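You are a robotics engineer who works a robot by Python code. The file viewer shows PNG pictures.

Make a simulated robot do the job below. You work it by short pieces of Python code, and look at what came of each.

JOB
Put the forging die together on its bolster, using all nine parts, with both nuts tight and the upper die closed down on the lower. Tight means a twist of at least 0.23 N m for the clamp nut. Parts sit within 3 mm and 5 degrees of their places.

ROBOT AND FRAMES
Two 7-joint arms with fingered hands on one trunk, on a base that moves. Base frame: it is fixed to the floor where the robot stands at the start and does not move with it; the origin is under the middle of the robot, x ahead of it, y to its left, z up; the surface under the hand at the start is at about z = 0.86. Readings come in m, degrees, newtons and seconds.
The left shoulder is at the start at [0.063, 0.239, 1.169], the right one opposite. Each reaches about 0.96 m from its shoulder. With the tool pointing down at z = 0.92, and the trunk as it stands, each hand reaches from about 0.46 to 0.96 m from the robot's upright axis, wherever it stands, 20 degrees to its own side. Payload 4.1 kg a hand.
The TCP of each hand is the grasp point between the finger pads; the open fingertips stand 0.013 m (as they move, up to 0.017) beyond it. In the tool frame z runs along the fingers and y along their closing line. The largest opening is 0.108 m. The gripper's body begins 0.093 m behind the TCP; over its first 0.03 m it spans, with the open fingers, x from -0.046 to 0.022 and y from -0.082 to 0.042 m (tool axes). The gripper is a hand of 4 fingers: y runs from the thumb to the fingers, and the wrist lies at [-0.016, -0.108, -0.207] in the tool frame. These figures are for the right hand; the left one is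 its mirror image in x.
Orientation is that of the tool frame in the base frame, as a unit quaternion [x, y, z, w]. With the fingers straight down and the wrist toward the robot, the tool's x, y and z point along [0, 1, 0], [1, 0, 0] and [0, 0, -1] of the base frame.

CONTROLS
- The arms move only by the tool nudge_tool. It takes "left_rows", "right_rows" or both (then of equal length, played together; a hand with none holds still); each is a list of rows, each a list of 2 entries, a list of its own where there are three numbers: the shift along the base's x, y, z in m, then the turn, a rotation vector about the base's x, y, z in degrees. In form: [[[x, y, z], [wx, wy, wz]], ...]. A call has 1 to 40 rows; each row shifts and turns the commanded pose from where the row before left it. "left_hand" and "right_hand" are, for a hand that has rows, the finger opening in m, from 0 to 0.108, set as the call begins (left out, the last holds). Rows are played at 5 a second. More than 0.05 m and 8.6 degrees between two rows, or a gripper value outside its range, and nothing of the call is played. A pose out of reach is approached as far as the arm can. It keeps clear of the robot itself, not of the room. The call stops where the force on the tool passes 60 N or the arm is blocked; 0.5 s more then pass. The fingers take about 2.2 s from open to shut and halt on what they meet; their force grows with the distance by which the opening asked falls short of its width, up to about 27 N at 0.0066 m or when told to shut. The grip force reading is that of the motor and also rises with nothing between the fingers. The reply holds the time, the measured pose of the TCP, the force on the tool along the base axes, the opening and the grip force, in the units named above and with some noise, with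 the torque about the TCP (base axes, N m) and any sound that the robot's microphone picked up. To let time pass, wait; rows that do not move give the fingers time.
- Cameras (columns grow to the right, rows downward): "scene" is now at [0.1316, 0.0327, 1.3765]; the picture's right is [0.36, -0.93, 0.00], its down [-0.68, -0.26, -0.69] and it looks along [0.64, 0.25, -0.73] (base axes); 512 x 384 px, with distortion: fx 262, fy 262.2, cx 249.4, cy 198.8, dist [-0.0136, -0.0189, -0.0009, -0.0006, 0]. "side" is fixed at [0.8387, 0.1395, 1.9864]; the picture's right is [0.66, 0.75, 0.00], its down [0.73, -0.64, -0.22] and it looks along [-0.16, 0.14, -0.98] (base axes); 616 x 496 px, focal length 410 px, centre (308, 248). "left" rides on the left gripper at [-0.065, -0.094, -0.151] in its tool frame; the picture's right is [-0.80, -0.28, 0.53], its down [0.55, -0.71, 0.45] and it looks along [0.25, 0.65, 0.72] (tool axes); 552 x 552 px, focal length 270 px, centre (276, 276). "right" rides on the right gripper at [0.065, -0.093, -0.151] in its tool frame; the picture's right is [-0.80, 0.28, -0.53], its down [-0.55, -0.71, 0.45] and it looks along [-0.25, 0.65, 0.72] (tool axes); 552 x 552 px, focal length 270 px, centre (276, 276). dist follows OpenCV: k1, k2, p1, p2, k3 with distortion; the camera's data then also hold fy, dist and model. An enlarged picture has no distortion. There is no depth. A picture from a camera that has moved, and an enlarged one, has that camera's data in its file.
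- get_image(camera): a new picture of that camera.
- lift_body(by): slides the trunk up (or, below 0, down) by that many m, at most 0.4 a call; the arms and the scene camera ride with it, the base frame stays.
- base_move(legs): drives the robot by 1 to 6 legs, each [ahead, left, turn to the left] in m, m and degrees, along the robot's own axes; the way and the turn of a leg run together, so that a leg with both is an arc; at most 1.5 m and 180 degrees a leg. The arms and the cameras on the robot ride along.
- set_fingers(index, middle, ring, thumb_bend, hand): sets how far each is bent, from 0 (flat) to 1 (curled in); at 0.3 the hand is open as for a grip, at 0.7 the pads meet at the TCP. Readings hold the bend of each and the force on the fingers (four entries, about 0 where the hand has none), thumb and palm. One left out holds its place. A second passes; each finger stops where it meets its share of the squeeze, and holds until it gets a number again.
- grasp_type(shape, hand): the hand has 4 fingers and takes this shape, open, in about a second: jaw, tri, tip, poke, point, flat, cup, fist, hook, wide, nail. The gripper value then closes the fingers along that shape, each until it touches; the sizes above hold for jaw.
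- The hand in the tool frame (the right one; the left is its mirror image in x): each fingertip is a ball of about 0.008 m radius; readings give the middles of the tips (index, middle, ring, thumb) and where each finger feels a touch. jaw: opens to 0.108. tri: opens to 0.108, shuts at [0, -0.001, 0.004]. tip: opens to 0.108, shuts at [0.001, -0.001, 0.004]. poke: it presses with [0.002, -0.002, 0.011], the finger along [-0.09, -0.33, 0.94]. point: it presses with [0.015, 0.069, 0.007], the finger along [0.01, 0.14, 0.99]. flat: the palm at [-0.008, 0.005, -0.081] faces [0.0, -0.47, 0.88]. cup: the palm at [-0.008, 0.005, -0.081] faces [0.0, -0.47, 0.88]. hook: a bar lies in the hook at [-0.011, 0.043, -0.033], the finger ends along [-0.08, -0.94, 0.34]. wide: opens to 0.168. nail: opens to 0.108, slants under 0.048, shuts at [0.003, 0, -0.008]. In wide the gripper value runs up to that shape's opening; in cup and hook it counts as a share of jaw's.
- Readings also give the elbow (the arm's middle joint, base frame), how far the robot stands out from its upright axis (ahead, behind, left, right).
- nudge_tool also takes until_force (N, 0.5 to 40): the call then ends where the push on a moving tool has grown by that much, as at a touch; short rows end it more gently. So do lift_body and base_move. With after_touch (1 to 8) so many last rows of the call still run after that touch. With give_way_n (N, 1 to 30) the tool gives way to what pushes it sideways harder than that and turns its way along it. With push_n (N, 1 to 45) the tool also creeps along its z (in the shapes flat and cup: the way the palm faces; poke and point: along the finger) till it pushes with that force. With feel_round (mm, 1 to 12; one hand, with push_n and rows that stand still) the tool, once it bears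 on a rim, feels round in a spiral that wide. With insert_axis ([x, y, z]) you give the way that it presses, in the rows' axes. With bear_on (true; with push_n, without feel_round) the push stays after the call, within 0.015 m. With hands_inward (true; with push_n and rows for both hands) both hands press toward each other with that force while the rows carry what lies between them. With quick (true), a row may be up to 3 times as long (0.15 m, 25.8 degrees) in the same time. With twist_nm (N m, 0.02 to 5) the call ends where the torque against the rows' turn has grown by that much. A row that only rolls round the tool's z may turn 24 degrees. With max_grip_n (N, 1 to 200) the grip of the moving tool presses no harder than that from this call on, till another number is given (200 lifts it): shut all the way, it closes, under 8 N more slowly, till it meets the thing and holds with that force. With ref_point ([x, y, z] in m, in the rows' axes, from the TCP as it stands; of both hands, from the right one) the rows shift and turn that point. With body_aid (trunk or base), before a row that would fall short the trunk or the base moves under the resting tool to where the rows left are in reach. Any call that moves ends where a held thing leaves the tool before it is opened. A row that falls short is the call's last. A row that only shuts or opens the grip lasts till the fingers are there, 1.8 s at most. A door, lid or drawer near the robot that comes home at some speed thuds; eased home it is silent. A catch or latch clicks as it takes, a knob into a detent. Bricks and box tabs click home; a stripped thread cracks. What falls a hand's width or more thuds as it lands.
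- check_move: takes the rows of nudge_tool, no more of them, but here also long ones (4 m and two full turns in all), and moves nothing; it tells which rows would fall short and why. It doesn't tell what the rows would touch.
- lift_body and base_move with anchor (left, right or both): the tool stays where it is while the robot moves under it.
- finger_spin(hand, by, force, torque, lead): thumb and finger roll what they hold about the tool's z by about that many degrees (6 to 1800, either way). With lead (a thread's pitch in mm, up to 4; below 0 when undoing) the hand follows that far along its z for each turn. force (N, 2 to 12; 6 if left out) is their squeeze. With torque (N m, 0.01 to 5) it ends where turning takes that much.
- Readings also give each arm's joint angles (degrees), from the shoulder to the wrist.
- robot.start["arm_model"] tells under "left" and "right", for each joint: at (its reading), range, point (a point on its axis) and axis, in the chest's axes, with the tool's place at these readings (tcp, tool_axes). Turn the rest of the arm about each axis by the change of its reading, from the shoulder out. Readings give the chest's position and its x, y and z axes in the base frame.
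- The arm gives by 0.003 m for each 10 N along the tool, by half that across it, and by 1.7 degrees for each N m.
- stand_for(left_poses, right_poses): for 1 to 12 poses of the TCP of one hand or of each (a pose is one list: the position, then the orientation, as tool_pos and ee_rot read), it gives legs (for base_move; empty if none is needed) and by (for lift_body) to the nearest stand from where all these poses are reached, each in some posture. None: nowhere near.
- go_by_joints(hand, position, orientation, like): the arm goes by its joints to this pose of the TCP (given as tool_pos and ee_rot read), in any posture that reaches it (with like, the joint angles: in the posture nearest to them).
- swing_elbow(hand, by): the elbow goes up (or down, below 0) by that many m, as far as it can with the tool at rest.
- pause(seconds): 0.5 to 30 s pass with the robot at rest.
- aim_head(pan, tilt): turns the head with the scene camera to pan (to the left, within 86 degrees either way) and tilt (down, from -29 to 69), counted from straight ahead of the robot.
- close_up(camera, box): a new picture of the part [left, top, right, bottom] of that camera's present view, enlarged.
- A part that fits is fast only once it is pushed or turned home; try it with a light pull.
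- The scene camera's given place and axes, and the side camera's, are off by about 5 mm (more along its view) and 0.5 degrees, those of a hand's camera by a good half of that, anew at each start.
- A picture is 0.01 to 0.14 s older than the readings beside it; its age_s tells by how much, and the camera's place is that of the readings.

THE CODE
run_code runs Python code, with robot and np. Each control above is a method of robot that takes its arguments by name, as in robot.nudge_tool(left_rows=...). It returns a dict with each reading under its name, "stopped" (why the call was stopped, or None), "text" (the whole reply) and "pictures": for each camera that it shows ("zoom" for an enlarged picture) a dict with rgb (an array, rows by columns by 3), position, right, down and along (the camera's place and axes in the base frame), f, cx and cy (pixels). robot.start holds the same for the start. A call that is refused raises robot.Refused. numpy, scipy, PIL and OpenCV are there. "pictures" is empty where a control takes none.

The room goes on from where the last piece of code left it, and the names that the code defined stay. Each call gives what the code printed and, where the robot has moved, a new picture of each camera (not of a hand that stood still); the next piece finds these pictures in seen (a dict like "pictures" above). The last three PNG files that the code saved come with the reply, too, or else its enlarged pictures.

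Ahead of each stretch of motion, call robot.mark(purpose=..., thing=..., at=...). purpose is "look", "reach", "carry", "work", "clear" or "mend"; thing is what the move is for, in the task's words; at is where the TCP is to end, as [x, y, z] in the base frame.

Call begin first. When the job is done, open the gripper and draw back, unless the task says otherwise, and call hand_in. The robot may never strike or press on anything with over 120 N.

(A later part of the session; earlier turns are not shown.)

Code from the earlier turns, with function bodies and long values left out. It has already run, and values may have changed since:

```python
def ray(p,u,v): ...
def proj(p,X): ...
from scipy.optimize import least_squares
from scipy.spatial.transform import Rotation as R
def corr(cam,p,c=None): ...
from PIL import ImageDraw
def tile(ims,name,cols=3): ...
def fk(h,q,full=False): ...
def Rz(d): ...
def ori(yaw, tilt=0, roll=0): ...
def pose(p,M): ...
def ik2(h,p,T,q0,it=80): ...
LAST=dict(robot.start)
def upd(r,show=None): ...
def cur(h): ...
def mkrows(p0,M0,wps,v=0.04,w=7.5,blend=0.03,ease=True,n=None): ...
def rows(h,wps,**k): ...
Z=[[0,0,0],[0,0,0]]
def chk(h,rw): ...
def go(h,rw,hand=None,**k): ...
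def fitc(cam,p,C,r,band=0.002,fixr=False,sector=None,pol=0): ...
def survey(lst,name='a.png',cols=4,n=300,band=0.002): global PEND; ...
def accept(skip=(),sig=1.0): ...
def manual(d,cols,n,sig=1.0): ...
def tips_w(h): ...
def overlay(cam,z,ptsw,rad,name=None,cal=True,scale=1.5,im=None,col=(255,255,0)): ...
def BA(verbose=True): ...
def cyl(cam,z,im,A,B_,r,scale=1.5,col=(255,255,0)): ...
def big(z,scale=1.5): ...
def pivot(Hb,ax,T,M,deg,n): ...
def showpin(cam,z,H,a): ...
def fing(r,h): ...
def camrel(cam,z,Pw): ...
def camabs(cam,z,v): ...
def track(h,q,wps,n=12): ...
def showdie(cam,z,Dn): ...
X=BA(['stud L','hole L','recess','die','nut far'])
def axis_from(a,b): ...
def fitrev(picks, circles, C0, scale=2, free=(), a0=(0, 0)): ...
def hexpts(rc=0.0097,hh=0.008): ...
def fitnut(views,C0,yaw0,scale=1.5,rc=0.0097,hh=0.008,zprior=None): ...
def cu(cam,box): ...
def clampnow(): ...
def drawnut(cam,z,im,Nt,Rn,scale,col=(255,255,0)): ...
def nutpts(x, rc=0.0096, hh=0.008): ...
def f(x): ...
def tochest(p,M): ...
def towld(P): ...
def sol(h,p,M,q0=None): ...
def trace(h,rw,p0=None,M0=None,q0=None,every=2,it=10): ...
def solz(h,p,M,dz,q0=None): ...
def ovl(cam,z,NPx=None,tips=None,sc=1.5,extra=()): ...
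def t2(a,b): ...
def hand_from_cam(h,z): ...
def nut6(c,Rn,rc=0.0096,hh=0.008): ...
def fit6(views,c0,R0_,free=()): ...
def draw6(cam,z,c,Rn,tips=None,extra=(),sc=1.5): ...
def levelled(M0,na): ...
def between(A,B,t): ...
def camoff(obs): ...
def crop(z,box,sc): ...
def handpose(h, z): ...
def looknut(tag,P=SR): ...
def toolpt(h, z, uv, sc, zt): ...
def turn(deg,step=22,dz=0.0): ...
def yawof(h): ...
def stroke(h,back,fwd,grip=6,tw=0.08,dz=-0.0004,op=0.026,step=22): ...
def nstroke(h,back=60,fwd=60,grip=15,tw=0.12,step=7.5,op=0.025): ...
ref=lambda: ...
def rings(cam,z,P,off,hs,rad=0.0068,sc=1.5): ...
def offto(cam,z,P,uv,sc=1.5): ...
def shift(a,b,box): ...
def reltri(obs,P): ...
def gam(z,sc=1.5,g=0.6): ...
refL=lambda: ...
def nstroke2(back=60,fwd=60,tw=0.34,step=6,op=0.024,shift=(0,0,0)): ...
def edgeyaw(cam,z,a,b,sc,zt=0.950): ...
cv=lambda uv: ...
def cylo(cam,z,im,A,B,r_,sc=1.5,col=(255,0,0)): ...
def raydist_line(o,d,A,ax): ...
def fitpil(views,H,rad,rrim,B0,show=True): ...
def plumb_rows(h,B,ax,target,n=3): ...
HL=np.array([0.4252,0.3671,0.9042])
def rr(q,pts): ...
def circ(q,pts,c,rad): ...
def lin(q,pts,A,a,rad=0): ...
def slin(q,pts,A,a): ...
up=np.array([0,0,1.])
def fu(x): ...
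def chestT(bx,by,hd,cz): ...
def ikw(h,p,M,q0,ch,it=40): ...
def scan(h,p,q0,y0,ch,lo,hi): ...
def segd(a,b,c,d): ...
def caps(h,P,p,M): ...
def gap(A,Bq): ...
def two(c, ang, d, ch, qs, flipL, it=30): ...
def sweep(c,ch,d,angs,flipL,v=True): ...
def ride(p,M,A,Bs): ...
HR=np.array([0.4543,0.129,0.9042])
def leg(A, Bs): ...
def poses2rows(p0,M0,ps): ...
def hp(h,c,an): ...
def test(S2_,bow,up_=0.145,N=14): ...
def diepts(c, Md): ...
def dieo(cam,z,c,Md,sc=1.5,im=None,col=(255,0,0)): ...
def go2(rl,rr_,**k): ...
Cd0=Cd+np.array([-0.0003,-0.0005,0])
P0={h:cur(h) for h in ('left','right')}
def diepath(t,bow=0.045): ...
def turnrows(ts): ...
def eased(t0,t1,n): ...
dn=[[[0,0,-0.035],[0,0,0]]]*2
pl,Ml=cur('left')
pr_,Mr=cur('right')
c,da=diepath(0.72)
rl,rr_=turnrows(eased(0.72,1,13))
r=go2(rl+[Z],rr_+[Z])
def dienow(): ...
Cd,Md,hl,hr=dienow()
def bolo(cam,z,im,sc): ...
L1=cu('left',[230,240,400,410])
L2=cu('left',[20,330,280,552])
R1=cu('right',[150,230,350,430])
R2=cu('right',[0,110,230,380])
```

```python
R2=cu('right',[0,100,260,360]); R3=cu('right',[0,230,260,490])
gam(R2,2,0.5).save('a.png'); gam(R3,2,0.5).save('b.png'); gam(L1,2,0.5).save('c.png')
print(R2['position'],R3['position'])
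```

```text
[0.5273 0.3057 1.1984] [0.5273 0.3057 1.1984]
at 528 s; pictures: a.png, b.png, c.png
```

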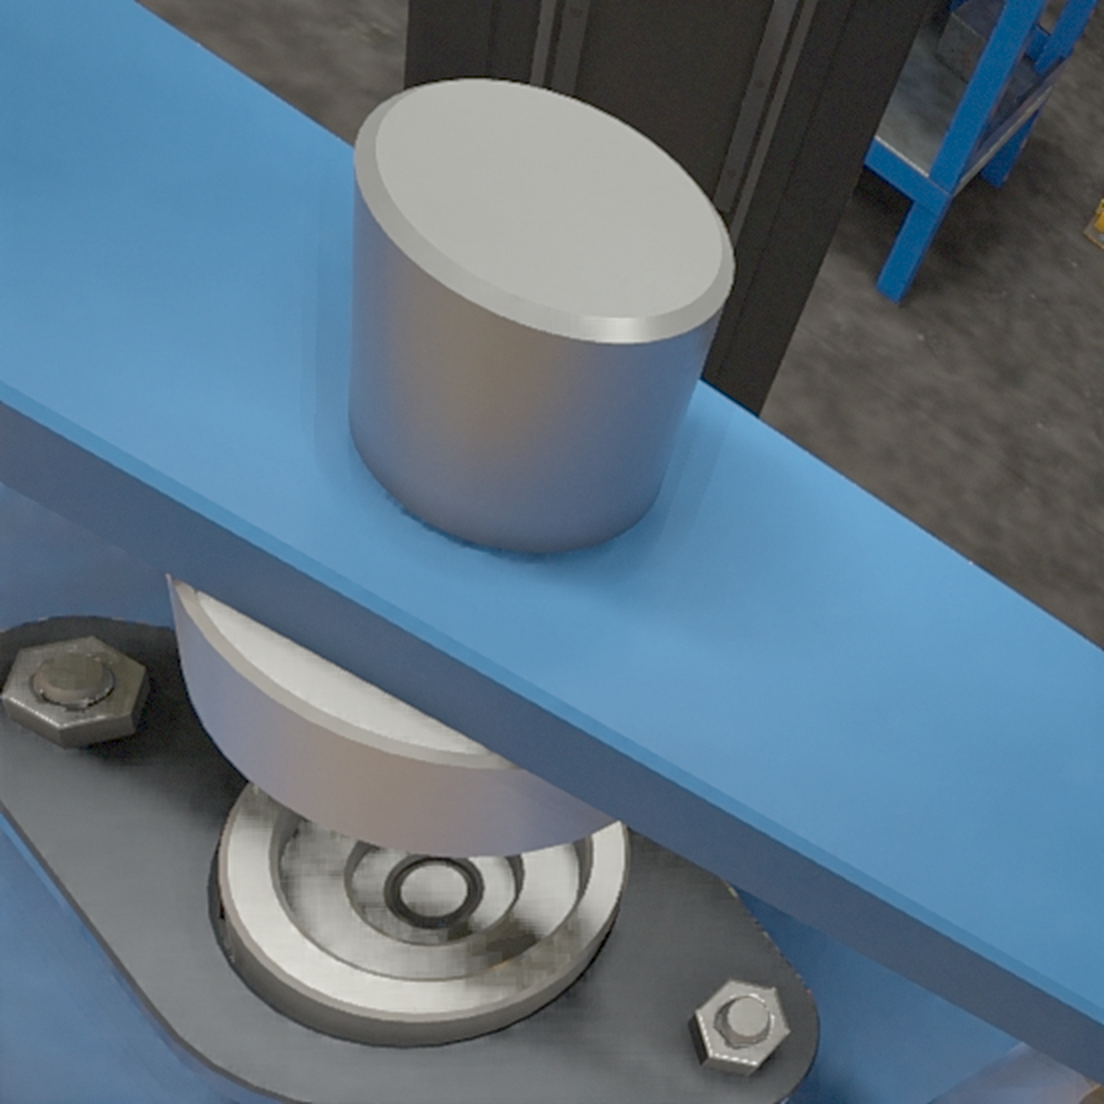

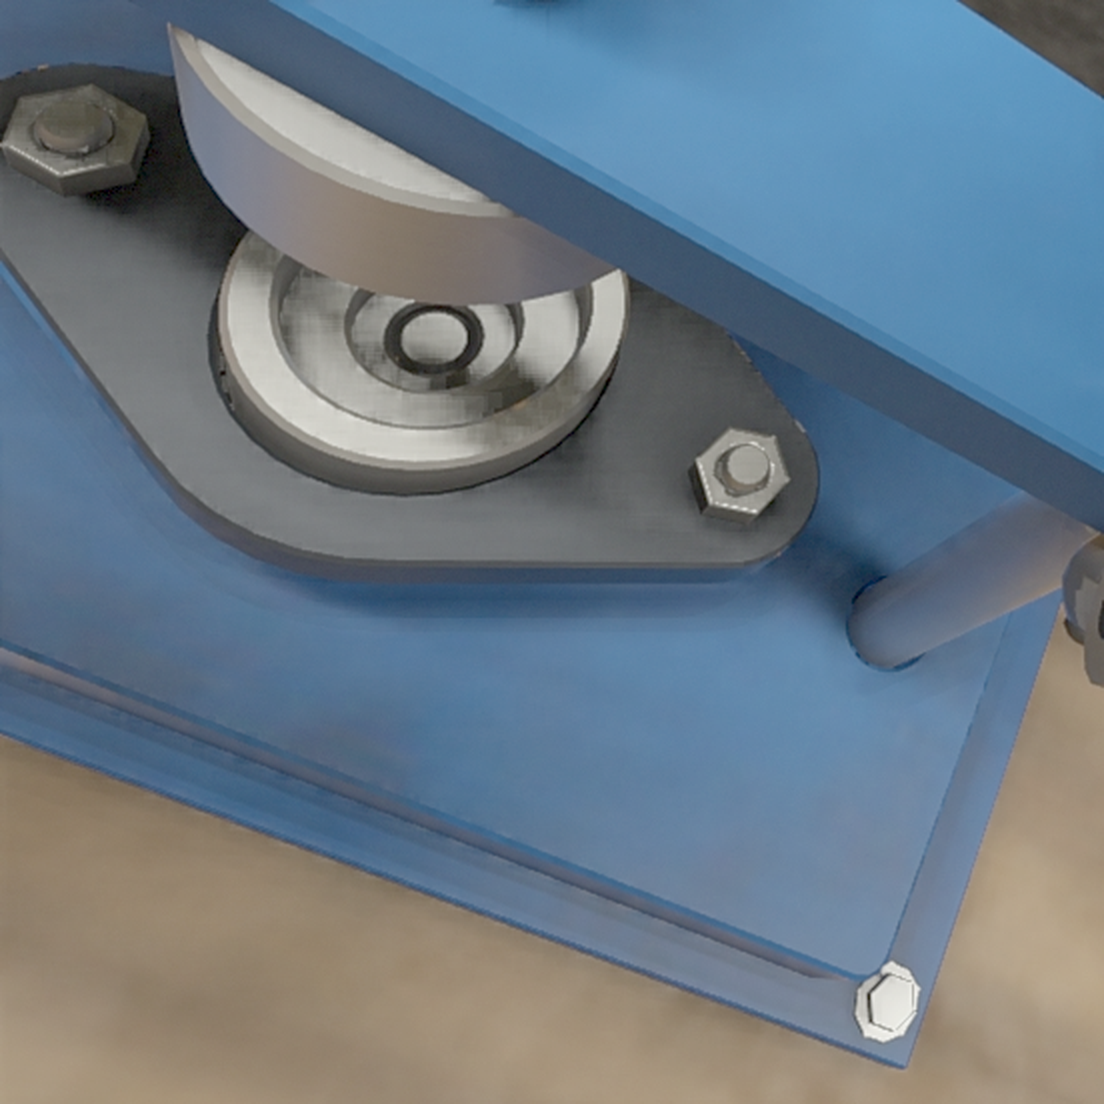

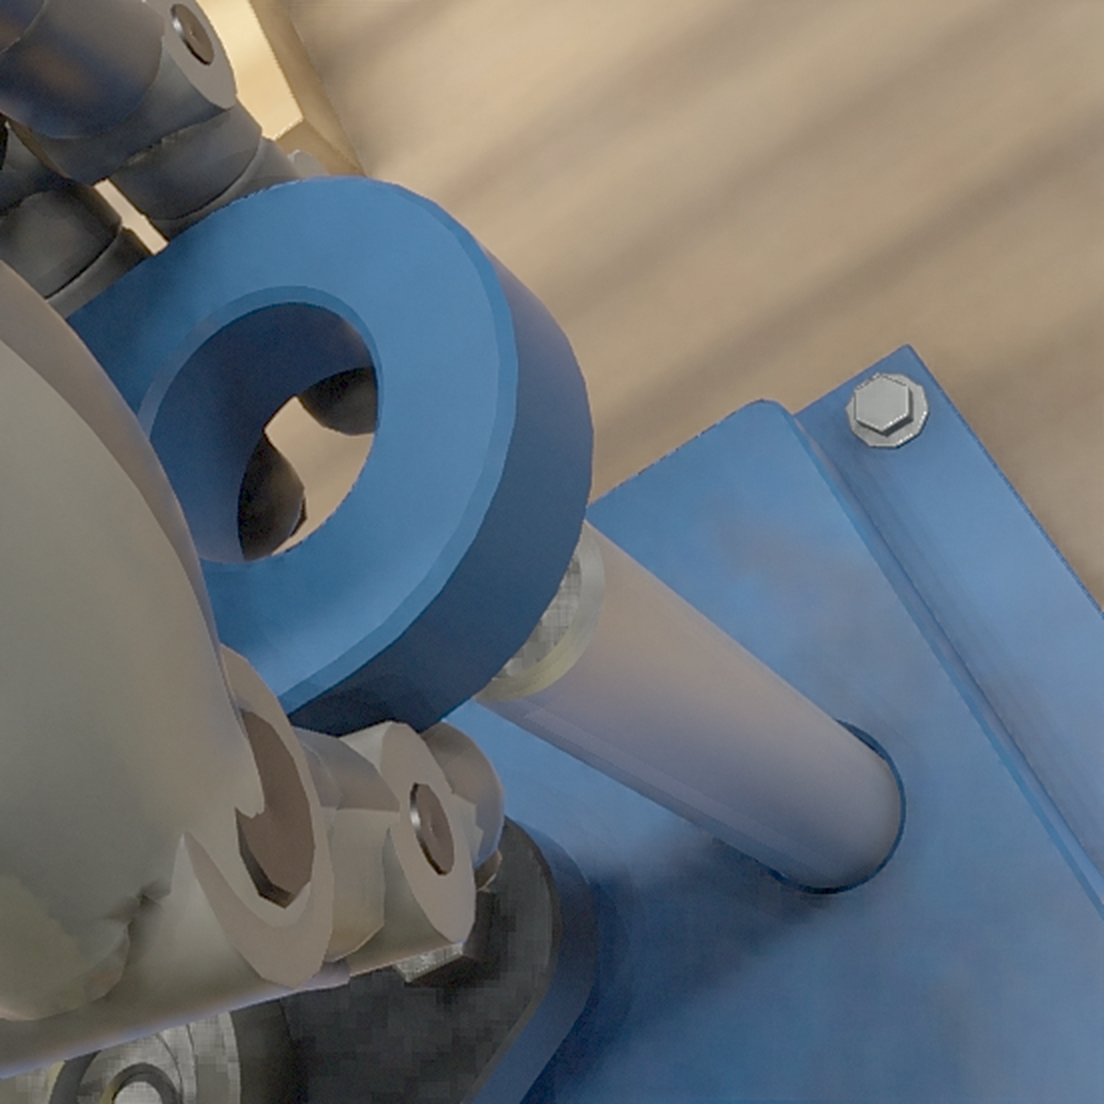

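```python
print({k:np.round(v,4).tolist() for k,v in X.items()} if isinstance(X,dict) else X)
PK=[('left',L1,[('dc','hbi',[(150,440),(165,395),(205,340),(255,310),(300,302),(345,318),(372,355)]),('dc','hbo',[(140,415),(160,370),(200,325),(250,294),(297,285),(345,300),(375,338)]),
 ('dc','hbb',[(238,510),(245,465),(268,420),(300,392),(335,372),(368,367)]),('dc','ebt',[(496,268),(513,320),(518,370),(512,435),(494,500),(458,568),(405,635)]),('dc','ebb',[(545,305),(572,355),(592,430),(588,505),(560,585),(515,655),(480,693)]),
 ('dl','-f',[(70,315),(150,258)]),('cyl','R',[(590,523),(720,625),(835,720),(480,704),(620,785),(765,868)]),('wc','Rt',[(603,560),(604,590),(592,635),(560,678),(520,697)]),('wc','Rr',[(870,738),(897,770),(905,805),(895,852),(865,883),(825,894),(790,884)])]),
('left',L2,[('dl','+b',[(310,788),(512,662),(675,563),(835,462)]),('dl','+t',[(100,868),(400,682),(650,522),(812,418)]),('dl','-f',[(545,275),(595,237)]),('dc','pt',[(535,673),(560,677),(610,655),(650,612),(678,567)]),('dcyl','rp',[(600,676),(670,676)]),
 ('dc','pb',[(725,663),(775,620),(815,550),(838,475)]),('cyl','L',[(345,767),(500,756),(665,742)]),('wc','D',[(835,545),(850,615),(885,657),(935,668),(985,645),(1025,595)]),('dcyl','rs',[(360,541),(460,549)])]),
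('right',R2,[('dc','st',[(355,160),(362,200),(400,255),(470,302),(550,333),(620,343),(690,330),(725,298),(735,262)]),('dc','sf',[(376,150),(400,210),(470,272),(560,309),(625,317),(690,302),(720,268),(715,218),(660,155),(560,98),(480,81),(410,92)]),
 ('dcyl','rs',[(353,200),(350,410),(722,310),(660,490)]),('dl','-t',[(0,398),(300,568),(700,790),(1100,1012)]),('dl','-b',[(168,575),(490,752),(625,822)]),('dl','+f',[(135,0),(350,148),(705,382),(1100,652)]),
 ('dc','pt',[(180,595),(215,645),(280,700),(360,745),(440,766),(500,768)]),('dc','pb',[(190,690),(225,755),(280,803),(360,840),(450,856),(540,849),(615,822)]),('pt','SR',[(70,676)]),('pt','SL',[(747,1015)]),
 ('wc','D',[(219,870),(232,925),(275,978),(340,1013),(420,1022),(500,1008),(570,970),(615,912),(630,850)])]),
('right',R1,[('dc','hsi',[(787,470),(800,440),(830,421),(865,425),(890,443)]),('dc','hso',[(785,445),(805,415),(840,406),(880,415)]),('dc','hsb',[(790,474),(815,485),(838,515),(849,540)]),
 ('cyl','L',[(325,748),(410,695),(497,643),(378,848),(460,808),(548,768)]),('wc','Lr',[(290,765),(274,800),(280,840),(305,866),(335,873),(365,862)]),('pt','SL',[(146,603)])])]
SH0=dict(hw=.027,th=.018,ch=.0012,rs=.016,hs=.036,rp=.0325,hp=.030,cp=.0015,hb=.0131,hsm=.0106,rD=.0325,zS=.9533,L=.12); SHs=dict(hw=.7,th=.7,ch=.3,rs=.5,hs=1,rp=.5,hp=1,cp=.3,hb=.4,hsm=.4,rD=.7,zS=.7,L=.15)
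def fitdie(PK,Cd,Md,sc=2,SH0=SH0,SHs=SHs,v=True):
    keys=list(SH0); cams=sorted({c for c,_,_ in PK})
    rays=[]
    for cam,z,ft in PK:
        q=corr(cam,z)
        for kind,nm,pts in ft: rays.append((cams.index(cam),kind,nm,q['position'],np.array([ray(q,u/sc,v_/sc)[1] for u,v_ in pts])))
    def cres(o,D,c,ax,rad):
        w=o+D*(((c-o)@ax)/(D@ax))[:,None]; e=w-c; e/=np.linalg.norm(e,axis=1)[:,None]; pt=c+rad*e; tg=np.cross(ax,e); n=np.cross(D,tg); n/=np.linalg.norm(n,axis=1)[:,None]
        return ((pt-o)*n).sum(1)/np.linalg.norm(pt-o,axis=1)
    def lres(o,D,A,a,rad=None):
        n=np.cross(D,a); n/=np.linalg.norm(n,axis=1)[:,None]; s=n@(A-o); dist=np.linalg.norm(np.cross(A-o,a))/np.linalg.norm(np.cross(D,a),axis=1)
        return (s if rad is None else np.abs(s)-rad)/dist
    def f(x,lab=False):
        c=Cd+x[:3]*1e-3; Mx=R.from_rotvec(np.radians(x[3:6])).as_matrix()@Md; n,a,u=Mx.T; S={k:SH0[k]+x[6+6*len(cams)+i]*1e-3 for i,k in enumerate(keys)}; g=lambda k:S[k]
        DCs=dict(hbi=(g('L'),g('th')-g('ch'),g('hb')),hbo=(g('L'),g('th'),g('hb')+g('ch')),hbb=(g('L'),g('ch'),g('hb')),ebt=(g('L'),g('th')-g('ch'),g('hw')),ebb=(g('L'),g('ch'),g('hw')),
          hsi=(-g('L'),g('th')-g('ch'),g('hsm')),hso=(-g('L'),g('th'),g('hsm')+g('ch')),hsb=(-g('L'),g('ch'),g('hsm')),pt=(0,-g('cp'),g('rp')),pb=(0,-g('hp')+g('cp'),g('rp')),st=(0,g('th')+g('hs')-g('cp'),g('rs')),sf=(0,g('th')+g('hs'),g('rs')-g('cp')))
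        WC=dict(Rt=(HR+[0,0,.116],.0125),Lt=(HL+[0,0,.116],.010),Rr=(HR,.0139),Lr=(HL,.0114),D=(np.array([0.4397,0.248,0.9548]),g('rD')))
        r=[];lb=[]
        for ci,kind,nm,o,D in rays:
            k=x[6+6*ci:12+6*ci]; o=o+k[:3]*1e-3; D=D@R.from_rotvec(np.radians(k[3:])).as_matrix().T
            if kind=='dc': A_,z_,r_=DCs[nm]; e=cres(o,D,c+A_*a+z_*u,u,r_)
            elif kind=='wc': e=cres(o,D,WC[nm][0],up,WC[nm][1])
            elif kind=='dl':
                sg=1 if nm[0]=='+' else -1; w_,z_={'b':(g('hw'),g('ch')),'t':(g('hw'),g('th')-g('ch')),'f':(g('hw')-g('ch')/2,g('th')-g('ch')/2+.0001)}[nm[1]]
                e=lres(o,D,c-sg*w_*n*-1*-1*-1+z_*u,a)
            elif kind=='cyl': e=lres(o,D,HR if nm=='R' else HL,up,.0125 if nm=='R' else .010)
            elif kind=='dcyl': e=lres(o,D,c,u,g(nm))
            elif kind=='pt':
                Pw=np.array({'SL':[0.4319,0.3135,g('zS')],'SR':[0.4476,0.1825,g('zS')]}[nm]); dd=(Pw-o)/np.linalg.norm(Pw-o); e=np.cross(dd,D[0])
            r+=list(e*1000/1.2); lb.append((cams[ci],nm,np.round(e*1000,1)))
        if lab: return lb,c,Mx,S
        for ci in range(len(cams)): k=x[6+6*ci:12+6*ci]; r+=list(k[:3]/2.0)+list(k[3:]/0.3)
        r+=[x[6+6*len(cams)+i]/SHs[k] for i,k in enumerate(keys)]
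        return np.array(r)
    s=least_squares(f,np.zeros(6+6*len(cams)+len(keys)),loss='soft_l1'); lb,c,Mx,S=f(s.x,True)
    if v:
        for l in lb: print(*l)
        print({k:round(x*1000,2) for k,x in S.items()})
    cov=np.linalg.inv(s.jac.T@s.jac); print('cams',cams,np.round(s.x[6:6+6*len(cams)],2)); print('sd',np.round(np.sqrt(np.diag(cov))[:6],2))
    print('big hole - pillar top',np.round((c+S['L']*Mx[:,1]-HR-[0,0,.118])*1000,2),'small',np.round((c-S['L']*Mx[:,1]-HL-[0,0,.118])*1000,2),'up',np.round(np.degrees(Mx[:2,2]),2))
    return c,Mx,S
print(Md[:,0],(L1['position']-Cd)@Md[:,0],(R1['position']-Cd)@Md[:,0])
cF,MF,SF=fitdie(PK,Cd,Md)
```

```text
{'blk a': [0.5997, 0.7601, 0.8942], 'blk b': [0.617, 0.6213, 0.8946], 'blk b0': [0.6155, 0.6224, 0.8623], 'blk c': [0.6742, 0.6291, 0.8956], 'bolt bl': [0.4883, 0.4191, 0.8769], 'bolt br': [0.5281, 0.0939, 0.8768], 'bolt fl': [0.3512, 0.4027, 0.8769], 'bolt fr': [0.3912, 0.0777, 0.8769], 'cl L': [0.4224, -0.0307, 0.888], 'cl R': [0.4387, -0.1616, 0.888], 'die': [0.8604, 0.6123, 0.9008], 'disc': [0.8921, 0.1015, 0.8846], 'ej top': [0.9325, -0.0513, 0.9239], 'hole L': [0.4252, 0.3671, 0.9042], 'hole R': [0.4542, 0.1289, 0.9042], 'nut far': [0.8659, 0.3515, 0.8683], 'nut near': [0.5382, 0.7002, 0.8683], 'pil big': [0.6409, 0.6595, 1.0187], 'pil small': [0.6325, 0.7291, 1.0188], 'recess': [0.4397, 0.248, 0.9042], 'stud L': [0.4319, 0.3135, 0.9533], 'stud R': [0.4476, 0.1825, 0.9533], 'up L': [0.673, 0.3971, 0.9122], 'up R': [0.7021, 0.1592, 0.9122], 'up shank': [0.6873, 0.2779, 0.9492], 'ri': [0.9527, -0.0481, 0.9606], 'rm': [0.9499, -0.0667, 0.9598], 'rt': [0.8969, -0.0455, 0.9622], 'ej2': [0.9347, 0.0084, 0.9239], 'Hb': [0.5708, 0.1183, 0.8778], 'Se': [0.5662, 0.0566, 0.8678], 'ri2': [0.5873, 0.0699, 0.8962], 'rt2':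 [0.5463, 0.072, 0.8976], 'ej3': [0.5702, 0.1319, 0.9241], 'ej4': [0.44, 0.2478, 0.936], 'dh': [0.4419, 0.2481, 0.9828], 'd2': [0.4397, 0.248, 0.9163], 'li': [0.9027, 0.5762, 0.9395], 'lm': [0.9093, 0.5929, 0.9398], 'die2': [0.4397, 0.248, 0.9563], 'n1': [0.8652, 0.3525, 0.868], 'cl C': [0.4304, -0.096, 0.888], 'hL': [0.4302, 0.314, 0.9427], 'hC': [0.4382, 0.2488, 0.9425], 'hR': [0.4472, 0.1824, 0.9747], 'cL2': [0.4319, 0.3135, 0.942], 'cR2': [0.4476, 0.1825, 0.942]}
[-0.9924 -0.1229  0.    ] 0.09664877387954908 -0.09634884671223251
left hbi [-0.2 -0.4 -1.  -0.1 -0.3  0.   0.6]
left hbo [ 0.9  0.2  0.8  0.4 -0.2 -0.5  0.2]
left hbb [ 0.8 -0.7 -1.7 -0.1 -0.4  0.8]
left ebt [-0.9  0.   0.5  0.7 -0.1 -0.1 -1.3]
left ebb [-0.2  1.8  0.5 -0.2  0.1 -0.2 -1. ]
left -f [0.8 0.1]
left R [ 0.4  1.3  0.1 -0.5  0.8  1.7]
left Rt [-0.5  0.2  0.2 -0.6  0.3]
left Rr [0.2 0.  0.6 0.5 0.6 0.7 1.8]
left +b [ 0.5  1.  -0.1  1. ]
left +t [ 1.2 -1.3 -1.1 -0.6]
left -f [-0.7  0.1]
left pt [ 0.8 -1.  -1.5  0.1  1.1]
left rp [0.3 0.8]
left pb [-0.2 -0.5  0.1 -1.6]
left L [-0.9 -0.3 -1. ]
left D [ 0.5 -1.9 -3.1 -2.4 -1.2 -0.4]
left rs [-1.8 -1.4]
right st [ 0.7 -1.  -2.6 -0.5  0.1  0.2  0.1  0.4 -1.7]
right sf [-0.1  0.1 -0.2  0.5  0.6  0.2 -1.2 -0.9  2.   0.8 -0.4 -1.6]
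right rs [-0.1 -1.1 -0.2 -0.3]
right -t [-0.   0.1 -2.7 -6. ]
right -b [ 1.8  2.4 -0.1]
right +f [-0.8  1.3 -0.9  2.8]
right pt [ 0.3  0.7  1.1 -2.1 -2.3  0.3]
right pb [ 0.3 -0.6 -0.5  0.1  0.7  1.3  1.4]
right SR [ 0.8 -4.4  1.9]
right SL [-1.7  0.3  0.7]
right D [ 2.3  1.7  0.7 -0.6  0.6  0.6  0.1  0.5 -1.6]
right hsi [ 0.6  1.3  0.7 -0.1  0.9]
right hso [-1.5 -1.7  0.5 -0.6]
right hsb [ 1.7 -1.1 -0.3 -0.4]
right L [ 1.7  0.9 -1.2  0.7  0.3  1.4]
right Lr [-1.3 -0.8 -0.6 -0.3 -0.7 -1.1]
right SL [0.  0.7 0. ]
{'hw': np.float64(26.97), 'th': np.float64(17.82), 'ch': np.float64(1.24), 'rs': np.float64(16.04), 'hs': np.float64(36.65), 'rp': np.float64(32.92), 'hp': np.float64(30.8), 'cp': np.float64(1.57), 'hb': np.float64(13.16), 'hsm': np.float64(10.43), 'rD': np.float64(33.07), 'zS': np.float64(952.85), 'L': np.float64(119.96)}
cams ['left', 'right'] [ 1.3   0.38 -0.69 -0.04  0.14  0.05  2.22  1.86  0.2   0.1  -0.16  0.03]
sd [0.25 0.22 0.43 0.12 0.2  0.11]
big hole - pillar top [-0.95 -0.61 34.35] small [-0.89 -0.55 32.82] up [0.56 0.44]
at 528 s; pictures: none, as the robot has not moved
```

```python
for h,z,off,sg,rad in (('left',L1,[1.3,.38,-.69],1,12.5),('right',R1,[2.22,1.86,.2],-1,10)):
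    p_,M_=handpose(h,z); p_=p_+np.array(off)*1e-3
    hole=M_.T@(cF+sg*0.12*MF[:,1]-p_); T=np.array(LAST[h+'_fingertips'])
    print(h,np.round(hole*1000,1),'clearance',np.round(np.linalg.norm(T[[0,1,3],:2]-hole[:2],axis=1)*1000-rad-8,1),LAST[h+'_bend'])
```

```text
left [-7.5  1.4 -9.4] clearance [2.2 3.4 6.9] [0.58, 0.63, 1.0, 0.55]
right [-5.   3.5 -7.8] clearance [11.8  1.2  9.4] [0.55, 0.61, 1.0, 0.57]
at 528 s; pictures: none, as the robot has not moved
```

```python
zs_=[0.003,0.005,0.005,0.005,0.005,0.004,0.003,0.002,0.002,0.002,0.003,0.004,0.005,0.005]
def dnrows(ex):
    return [[[0.0003*(i<3),0.0002*(i<3),-d+ex*(i<3)/3],[0,0,0]] for i,d in enumerate(zs_)]
r=go2(dnrows(-0.0007),dnrows(0.0007),until_force=7)
L1=cu('left',[200,220,420,440]); R1=cu('right',[120,200,360,440])
tile([gam(L1,1.7,0.5),gam(R1,1.7,0.5)],'a.png')
```

```text
t 531.5 stop None left pos [0.4505, 0.1365, 0.994] yaw 5.8 z [ 0.003 -0.003 -1.   ] F [0.0, -0.7, -13.5] M [-0.01, 0.12, 0.08] open 0.0329 grip 19.9 q [74.5, 13.1, -90.7, 123.0, 29.7, -87.9, 95.9]
t 531.5 stop None right pos [0.4302, 0.3609, 0.9942] yaw -174.4 z [-0.004 -0.007 -1.   ] F [1.1, 0.0, -13.9] M [0.02, -0.2, -0.06] open 0.0377 grip 16.3 q [72.5, 31.0, -67.4, 91.7, 113.8, -82.3, -76.4]
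{'finger forces': [13.2, 8.5, 0.1, 0.1, 19.2, 0.1], 'fingertips': [[-0.0102, 0.0243, 0.0039], [0.0103, 0.0174, 0.0027], [0.0278, -0.0038, -0.0706], [0.0015, -0.0245, 0.0026]], 'touch': [[-0.01, 0.0294, -0.0097], [0.0084, 0.0286, -0.0104], None, [0.0005, -0.0245, -0.011]]}
{'finger forces': [9.4, 8.0, 0.0, 0.0, 15.3, 0.0], 'fingertips': [[0.0113, 0.0285, 0.004], [-0.0109, 0.0214, 0.0024], [-0.0269, -0.0057, -0.0712], [-0.0014, -0.0237, 0.0027]], 'touch': [[0.0113, 0.0317, -0.0105], [-0.0088, 0.0302, -0.0081], None, [-0.0014, -0.0216, -0.0091]]}
at 531 s; pictures: scene, right, left, side, a.png
```

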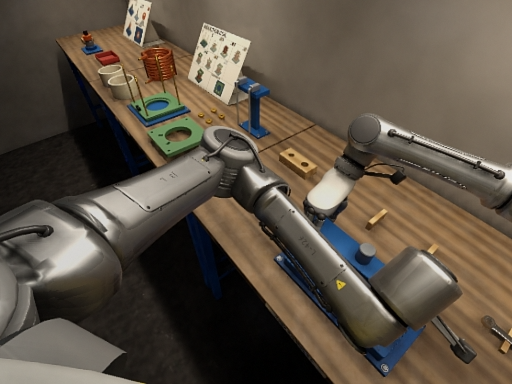

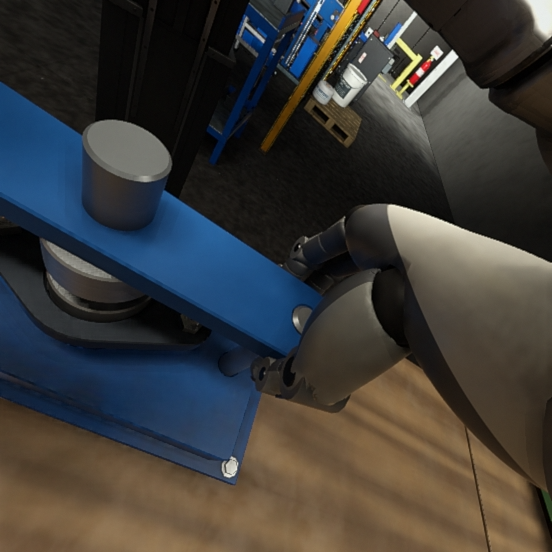

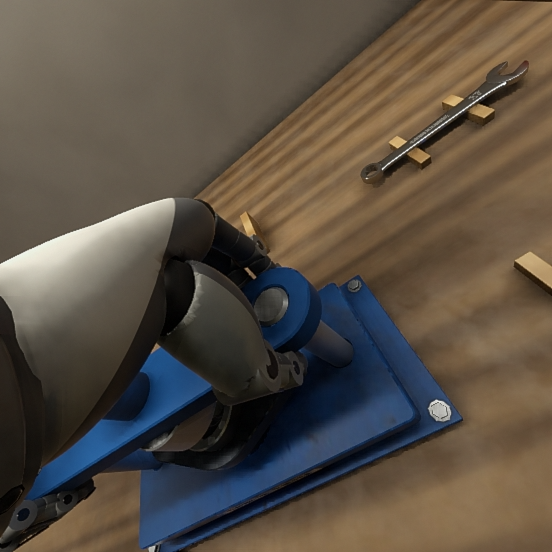

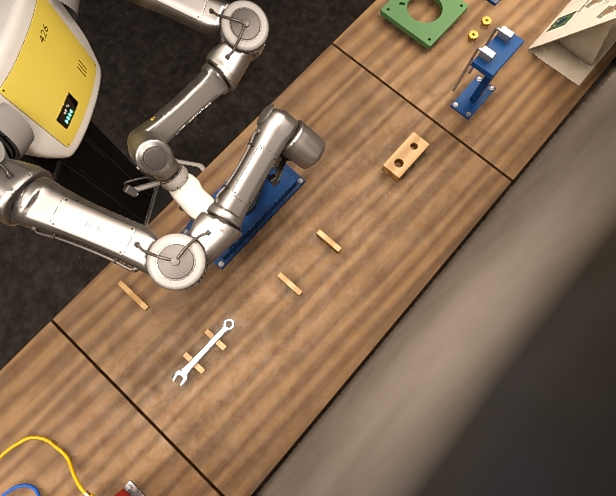

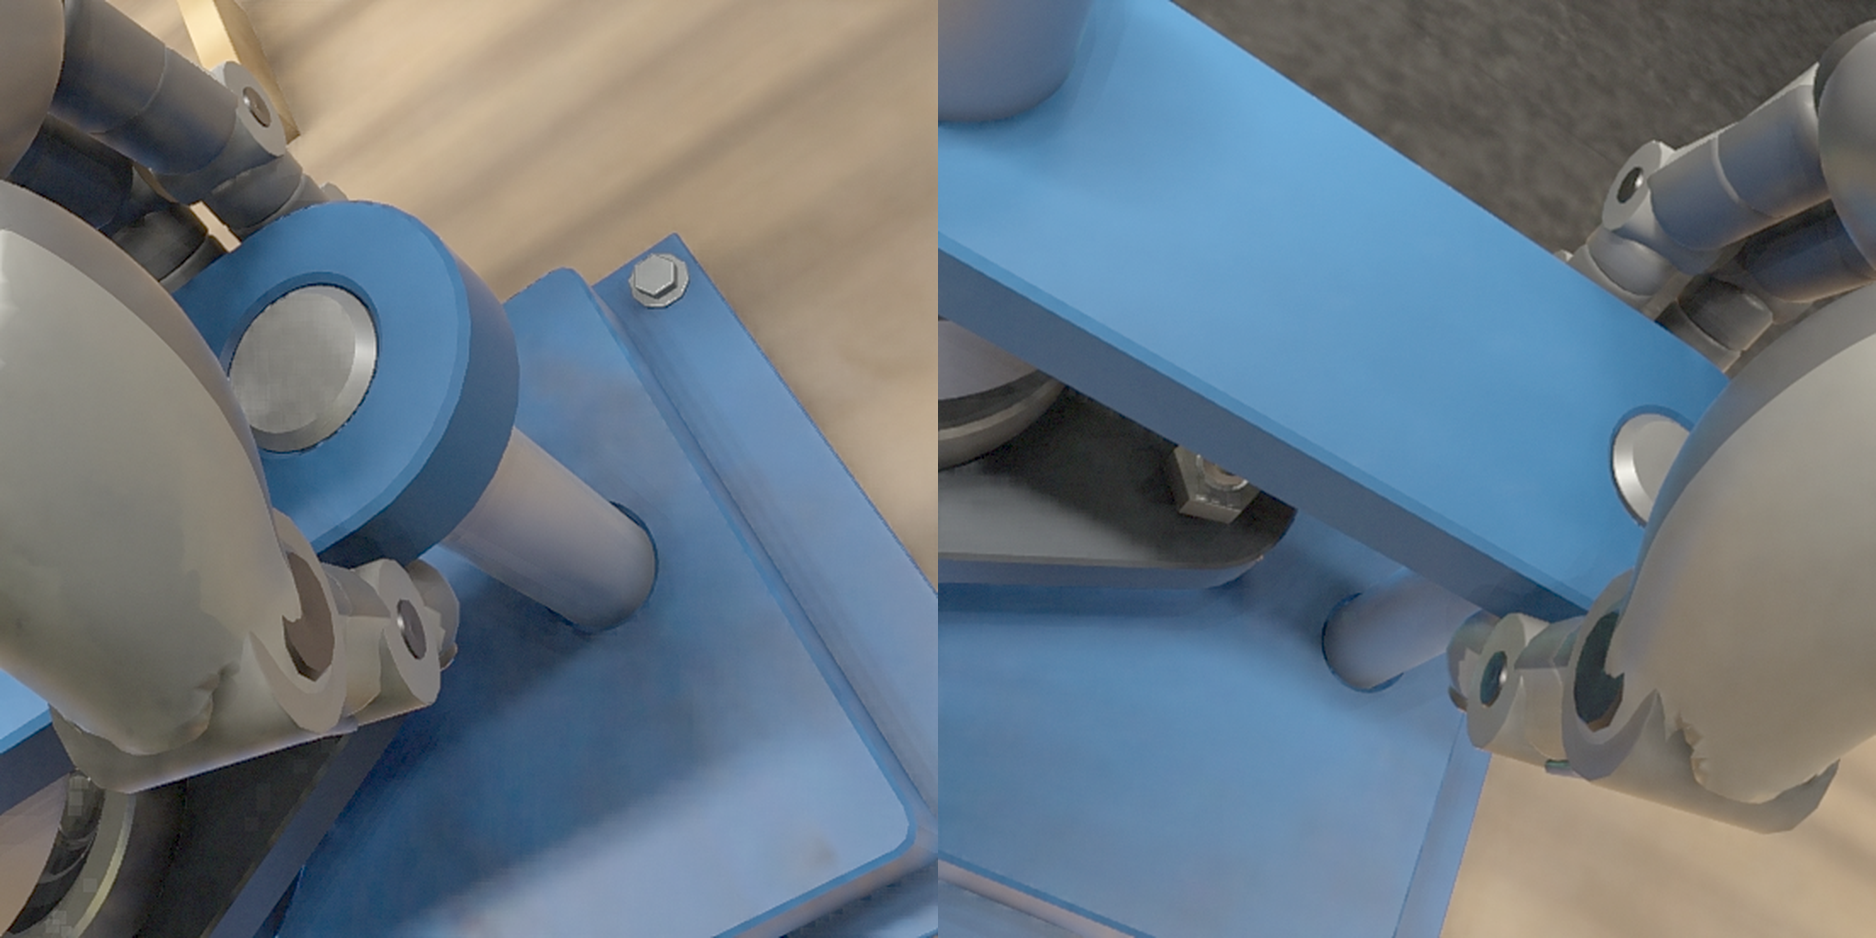

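```python
rw=[[[0,0,-d],[0,0,0]] for d in (0.003,0.004,0.004,0.003,0.002,0.002,0.0015,0.0015,0.0015,0.0015)]
r=go2(rw,rw,until_force=12)
L1=cu('left',[100,250,380,530]); R1=cu('right',[0,150,260,410])
tile([gam(L1,1.7,0.5),gam(R1,1.7,0.5)],'a.png')
```

```text
t 534.1 stop stopped in row 10 (left hand): the force on the tool changed by as much as was asked; the commanded pose now lies on the row's line, as far along as the tool got left pos [0.4525, 0.1372, 0.9759] yaw 5.9 z [ 0.007 -0.004 -1.   ] F [-0.2, -1.3, -12.3] M [0.01, -0.01, 0.11] open 0.0329 grip 20.2 q [73.1, 12.9, -92.6, 121.6, 27.3, -86.5, 96.1]
t 534.1 stop stopped in row 10 (left hand): the force on the tool changed by as much as was asked; the commanded pose now lies on the row's line, as far along as the tool got right pos [0.4291, 0.3613, 0.9763] yaw -174.5 z [-0.005 -0.009 -1.   ] F [-0.6, 2.0, -13.1] M [0.0, -0.08, -0.02] open 0.0343 grip 14.0 q [71.4, 30.3, -68.3, 90.5, 112.9, -81.6, -77.7]
{'finger forces': [12.9, 7.4, 0.0, 0.1, 20.5, 0.0], 'fingertips': [[-0.0094, 0.0228, 0.0024], [0.0096, 0.0173, 0.0029], [0.0278, -0.0038, -0.0706], [0.0015, -0.0245, 0.0026]], 'touch': [[-0.0114, 0.0282, -0.0103], [0.0084, 0.0279, -0.0106], None, [0.0012, -0.0246, -0.0109]]}
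{'finger forces': [8.5, 6.8, 0.1, 0.1, 13.9, 0.0], 'fingertips': [[0.0116, 0.0263, 0.0034], [-0.0097, 0.0202, 0.002], [-0.0269, -0.0057, -0.0712], [-0.0017, -0.0215, 0.0021]], 'touch': [[0.0117, 0.0309, -0.01], [-0.0096, 0.0312, -0.0106], None, [-0.0013, -0.0225, -0.0114]]}
at 534 s; pictures: scene, right, left, side, a.png
```

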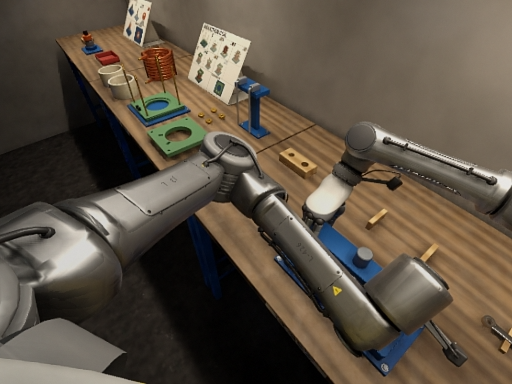

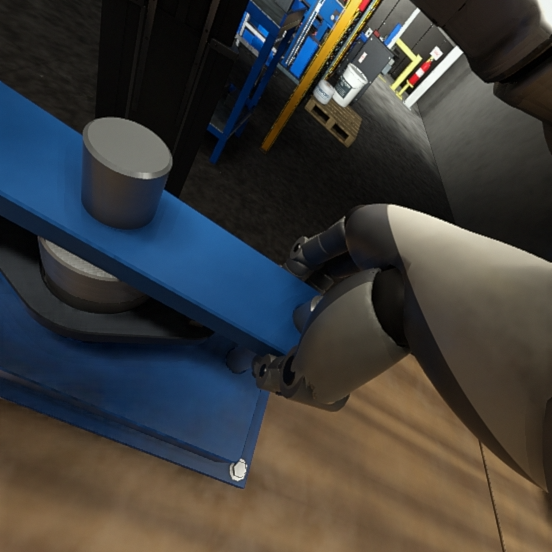

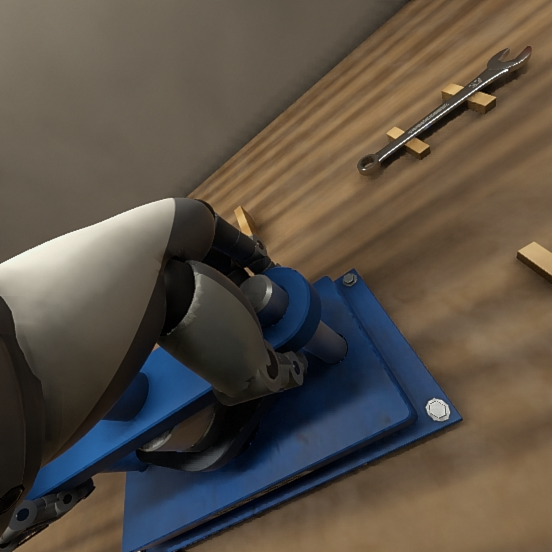

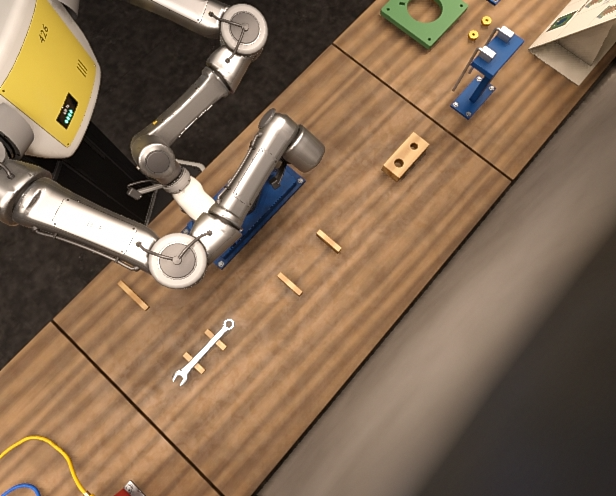

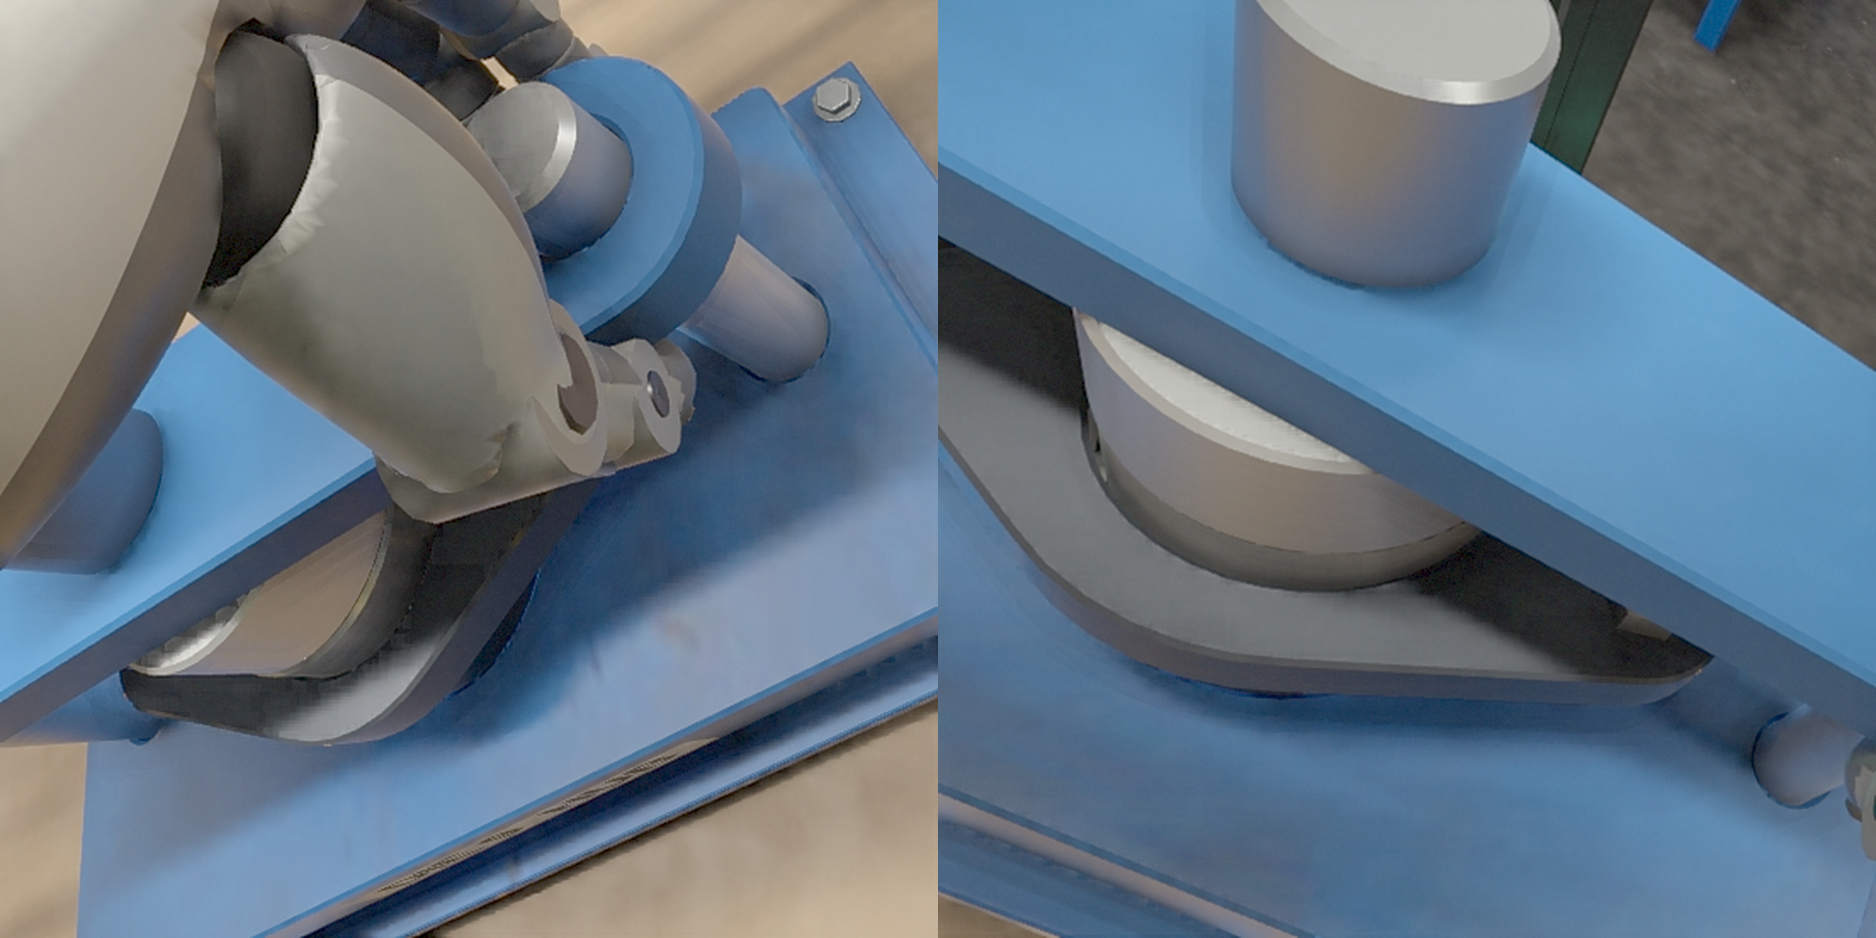

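```python
pl,Ml=cur('left'); pr_,Mr=cur('right')
rl=rows('left',[(pl+[0,0,0.09],Ml),([0.40,0.26,1.10],ori(-31)),([0.30,0.48,1.11],ori(-65))],n=20,blend=0.04,v=0.025,w=6)
rr_=rows('right',[(pr_+[0,0,0.09],Mr),([0.57,0.38,1.10],ori(152)),([0.69,0.15,1.11],ori(100))],n=20,blend=0.04,v=0.025,w=6)
print(robot.check_move(left_rows=rl,right_rows=rr_)['text'][:300])
st={h:[*cur(h),np.array(LAST[h+'_joint angles'],float)] for h in ('left','right')}
for i in range(20):
    cp={}
    for h,rw in (('left',rl),('right',rr_)):
        s=st[h]; s[0]=s[0]+rw[i][0]; s[1]=R.from_rotvec(np.radians(rw[i][1])).as_matrix()@s[1]
        s[2],e,m=ik2(h,*tochest(s[0],s[1]),s[2],12); cp[h]=(caps(h,towld(fk(h,s[2],True)[2]),s[0],s[1]),m,e)
    g=gap(cp['left'][0],cp['right'][0]); print(i,np.round(st['left'][0],3),np.round(st['right'][0],3),round(g[0]*1000),g[1],round(cp['left'][1]),round(cp['right'][1]),'%.3f %.1f'%(max(np.linalg.norm(rl[i][0]),np.linalg.norm(rr_[i][0])),max(np.linalg.norm(rl[i][1]),np.linalg.norm(rr_[i][1]))))
```

```text
every row is in reach
left fingertips at the last pose, as now bent (base frame): [[0.299, 0.454, 1.106], [0.315, 0.468, 1.106], [0.322, 0.494, 1.181], [0.29, 0.503, 1.108]]
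right fingertips at the last pose, as now bent (base frame): [[0.675, 0.174, 1.105], [0.697, 0.171, 1.107], [0.718, 0.15, 1.18
0 [0.452 0.137 0.985] [0.429 0.361 0.986] 75 cam/up 22 33 0.009 0.0
1 [0.452 0.137 1.005] [0.429 0.361 1.006] 67 cam/up 20 33 0.020 0.0
2 [0.452 0.137 1.032] [0.429 0.361 1.032] 57 cam/up 19 32 0.027 0.0
3 [0.449 0.145 1.057] [0.438 0.362 1.057] 53 cam/up 16 30 0.026 0.0
4 [0.443 0.158 1.07 ] [0.455 0.365 1.071] 77 cam/up 14 32 0.023 6.0
5 [0.435 0.178 1.077] [0.48  0.368 1.079] 96 fing/fore 11 33 0.026 6.4
6 [0.426 0.199 1.083] [0.506 0.372 1.085] 107 hand/hand 9 34 0.027 6.4
7 [0.417 0.22  1.089] [0.532 0.375 1.091] 109 hand/hand 8 36 0.027 6.4
8 [0.408 0.241 1.094] [0.556 0.373 1.096] 114 fing/hand 7 37 0.025 6.4
9 [0.398 0.263 1.098] [0.577 0.361 1.1  ] 114 fing/hand 7 40 0.025 6.4
10 [0.388 0.287 1.101] [0.591 0.339 1.102] 111 fing/fing 7 43 0.027 5.7
11 [0.377 0.311 1.102] [0.604 0.315 1.103] 116 fing/fing 7 46 0.027 5.3
12 [0.366 0.335 1.103] [0.616 0.292 1.104] 135 fing/fing 7 48 0.027 5.3
13 [0.355 0.359 1.105] [0.628 0.268 1.105] 165 fing/fing 9 44 0.027 5.3
14 [0.344 0.383 1.106] [0.641 0.244 1.106] 203 fing/fing 11 41 0.027 5.3
15 [0.333 0.408 1.107] [0.653 0.221 1.107] 245 fing/fing 13 39 0.027 5.3
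16 [0.322 0.432 1.108] [0.665 0.197 1.108] 291 fing/fing 16 37 0.027 5.3
17 [0.311 0.456 1.109] [0.678 0.174 1.109] 339 fing/fing 20 35 0.027 5.3
18 [0.303 0.473 1.11 ] [0.686 0.157 1.11 ] 349 up/up 22 34 0.019 3.7
19 [0.3  0.48 1.11] [0.69 0.15 1.11] 350 up/up 23 34 0.008 1.6
at 534 s; pictures: scene, side
```

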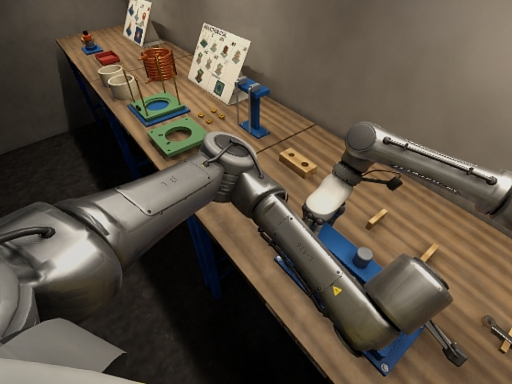

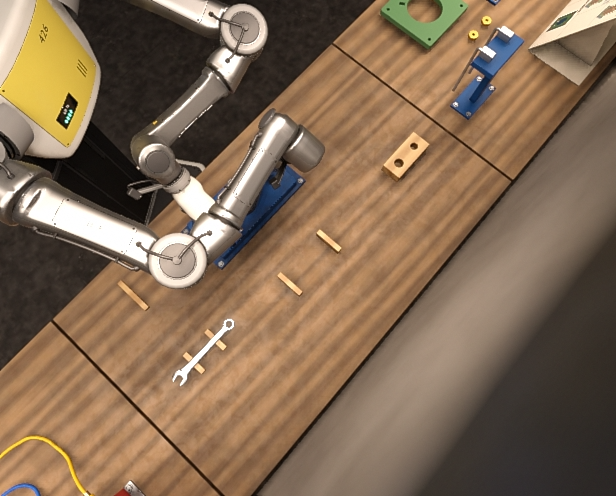

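```python
robot.mark(purpose='clear',thing='upper die',at=[0.69,0.15,1.11])
rw=[[[0,0,-0.002],[0,0,0]],[[0,0,-0.001],[0,0,0]],Z,Z,Z]
r=go2(rw,rw,left_hand=0.074,right_hand=0.074); print(r['right_shape'],r['right_bend'])
L1=cu('left',[100,220,400,520]); R1=cu('right',[0,110,380,490])
tile([gam(L1,1.7,0.5),gam(R1,1.7,0.5)],'a.png')
```

```text
t 536.3 stop None left pos [0.45, 0.1367, 0.9752] yaw 6.0 z [ 0.005  0.006 -1.   ] F [0.7, 1.7, 2.0] M [0.09, -0.09, 0.03] open 0.0723 grip 0.0 q [73.0, 12.6, -92.8, 121.2, 27.3, -86.7, 96.0]
t 536.3 stop None right pos [0.4299, 0.361, 0.9727] yaw -174.4 z [-0.003 -0.003 -1.   ] F [-0.8, 0.4, 0.7] M [-0.01, -0.05, 0.01] open 0.0763 grip 0.1 q [71.0, 30.2, -68.3, 90.0, 112.4, -81.5, -78.4]
{'mean force': [-0.55, 0.12, 2.31], 'finger forces': [0.0, 0.0, 2.8, 0.1, 0.0, 0.1], 'fingertips': [[-0.0092, 0.0453, 0.0042], [0.0093, 0.0438, 0.0041], [0.0273, -0.007, -0.056], [0.0051, -0.0452, 0.0026]], 'touch': [None, None, [0.0315, 0.0281, -0.0302], None]}
{'mean force': [0.12, -0.19, -0.24], 'finger forces': [0.0, 0.0, 0.0, 0.0, 0.1, 0.1], 'fingertips': [[0.009, 0.0451, 0.0036], [-0.0099, 0.0432, 0.0046], [-0.0271, -0.0076, -0.0602], [-0.0057, -0.045, 0.0028]]}
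tri [0.43, 0.43, 0.95, 0.41]
at 536 s; pictures: scene, right, left, side, a.png
```

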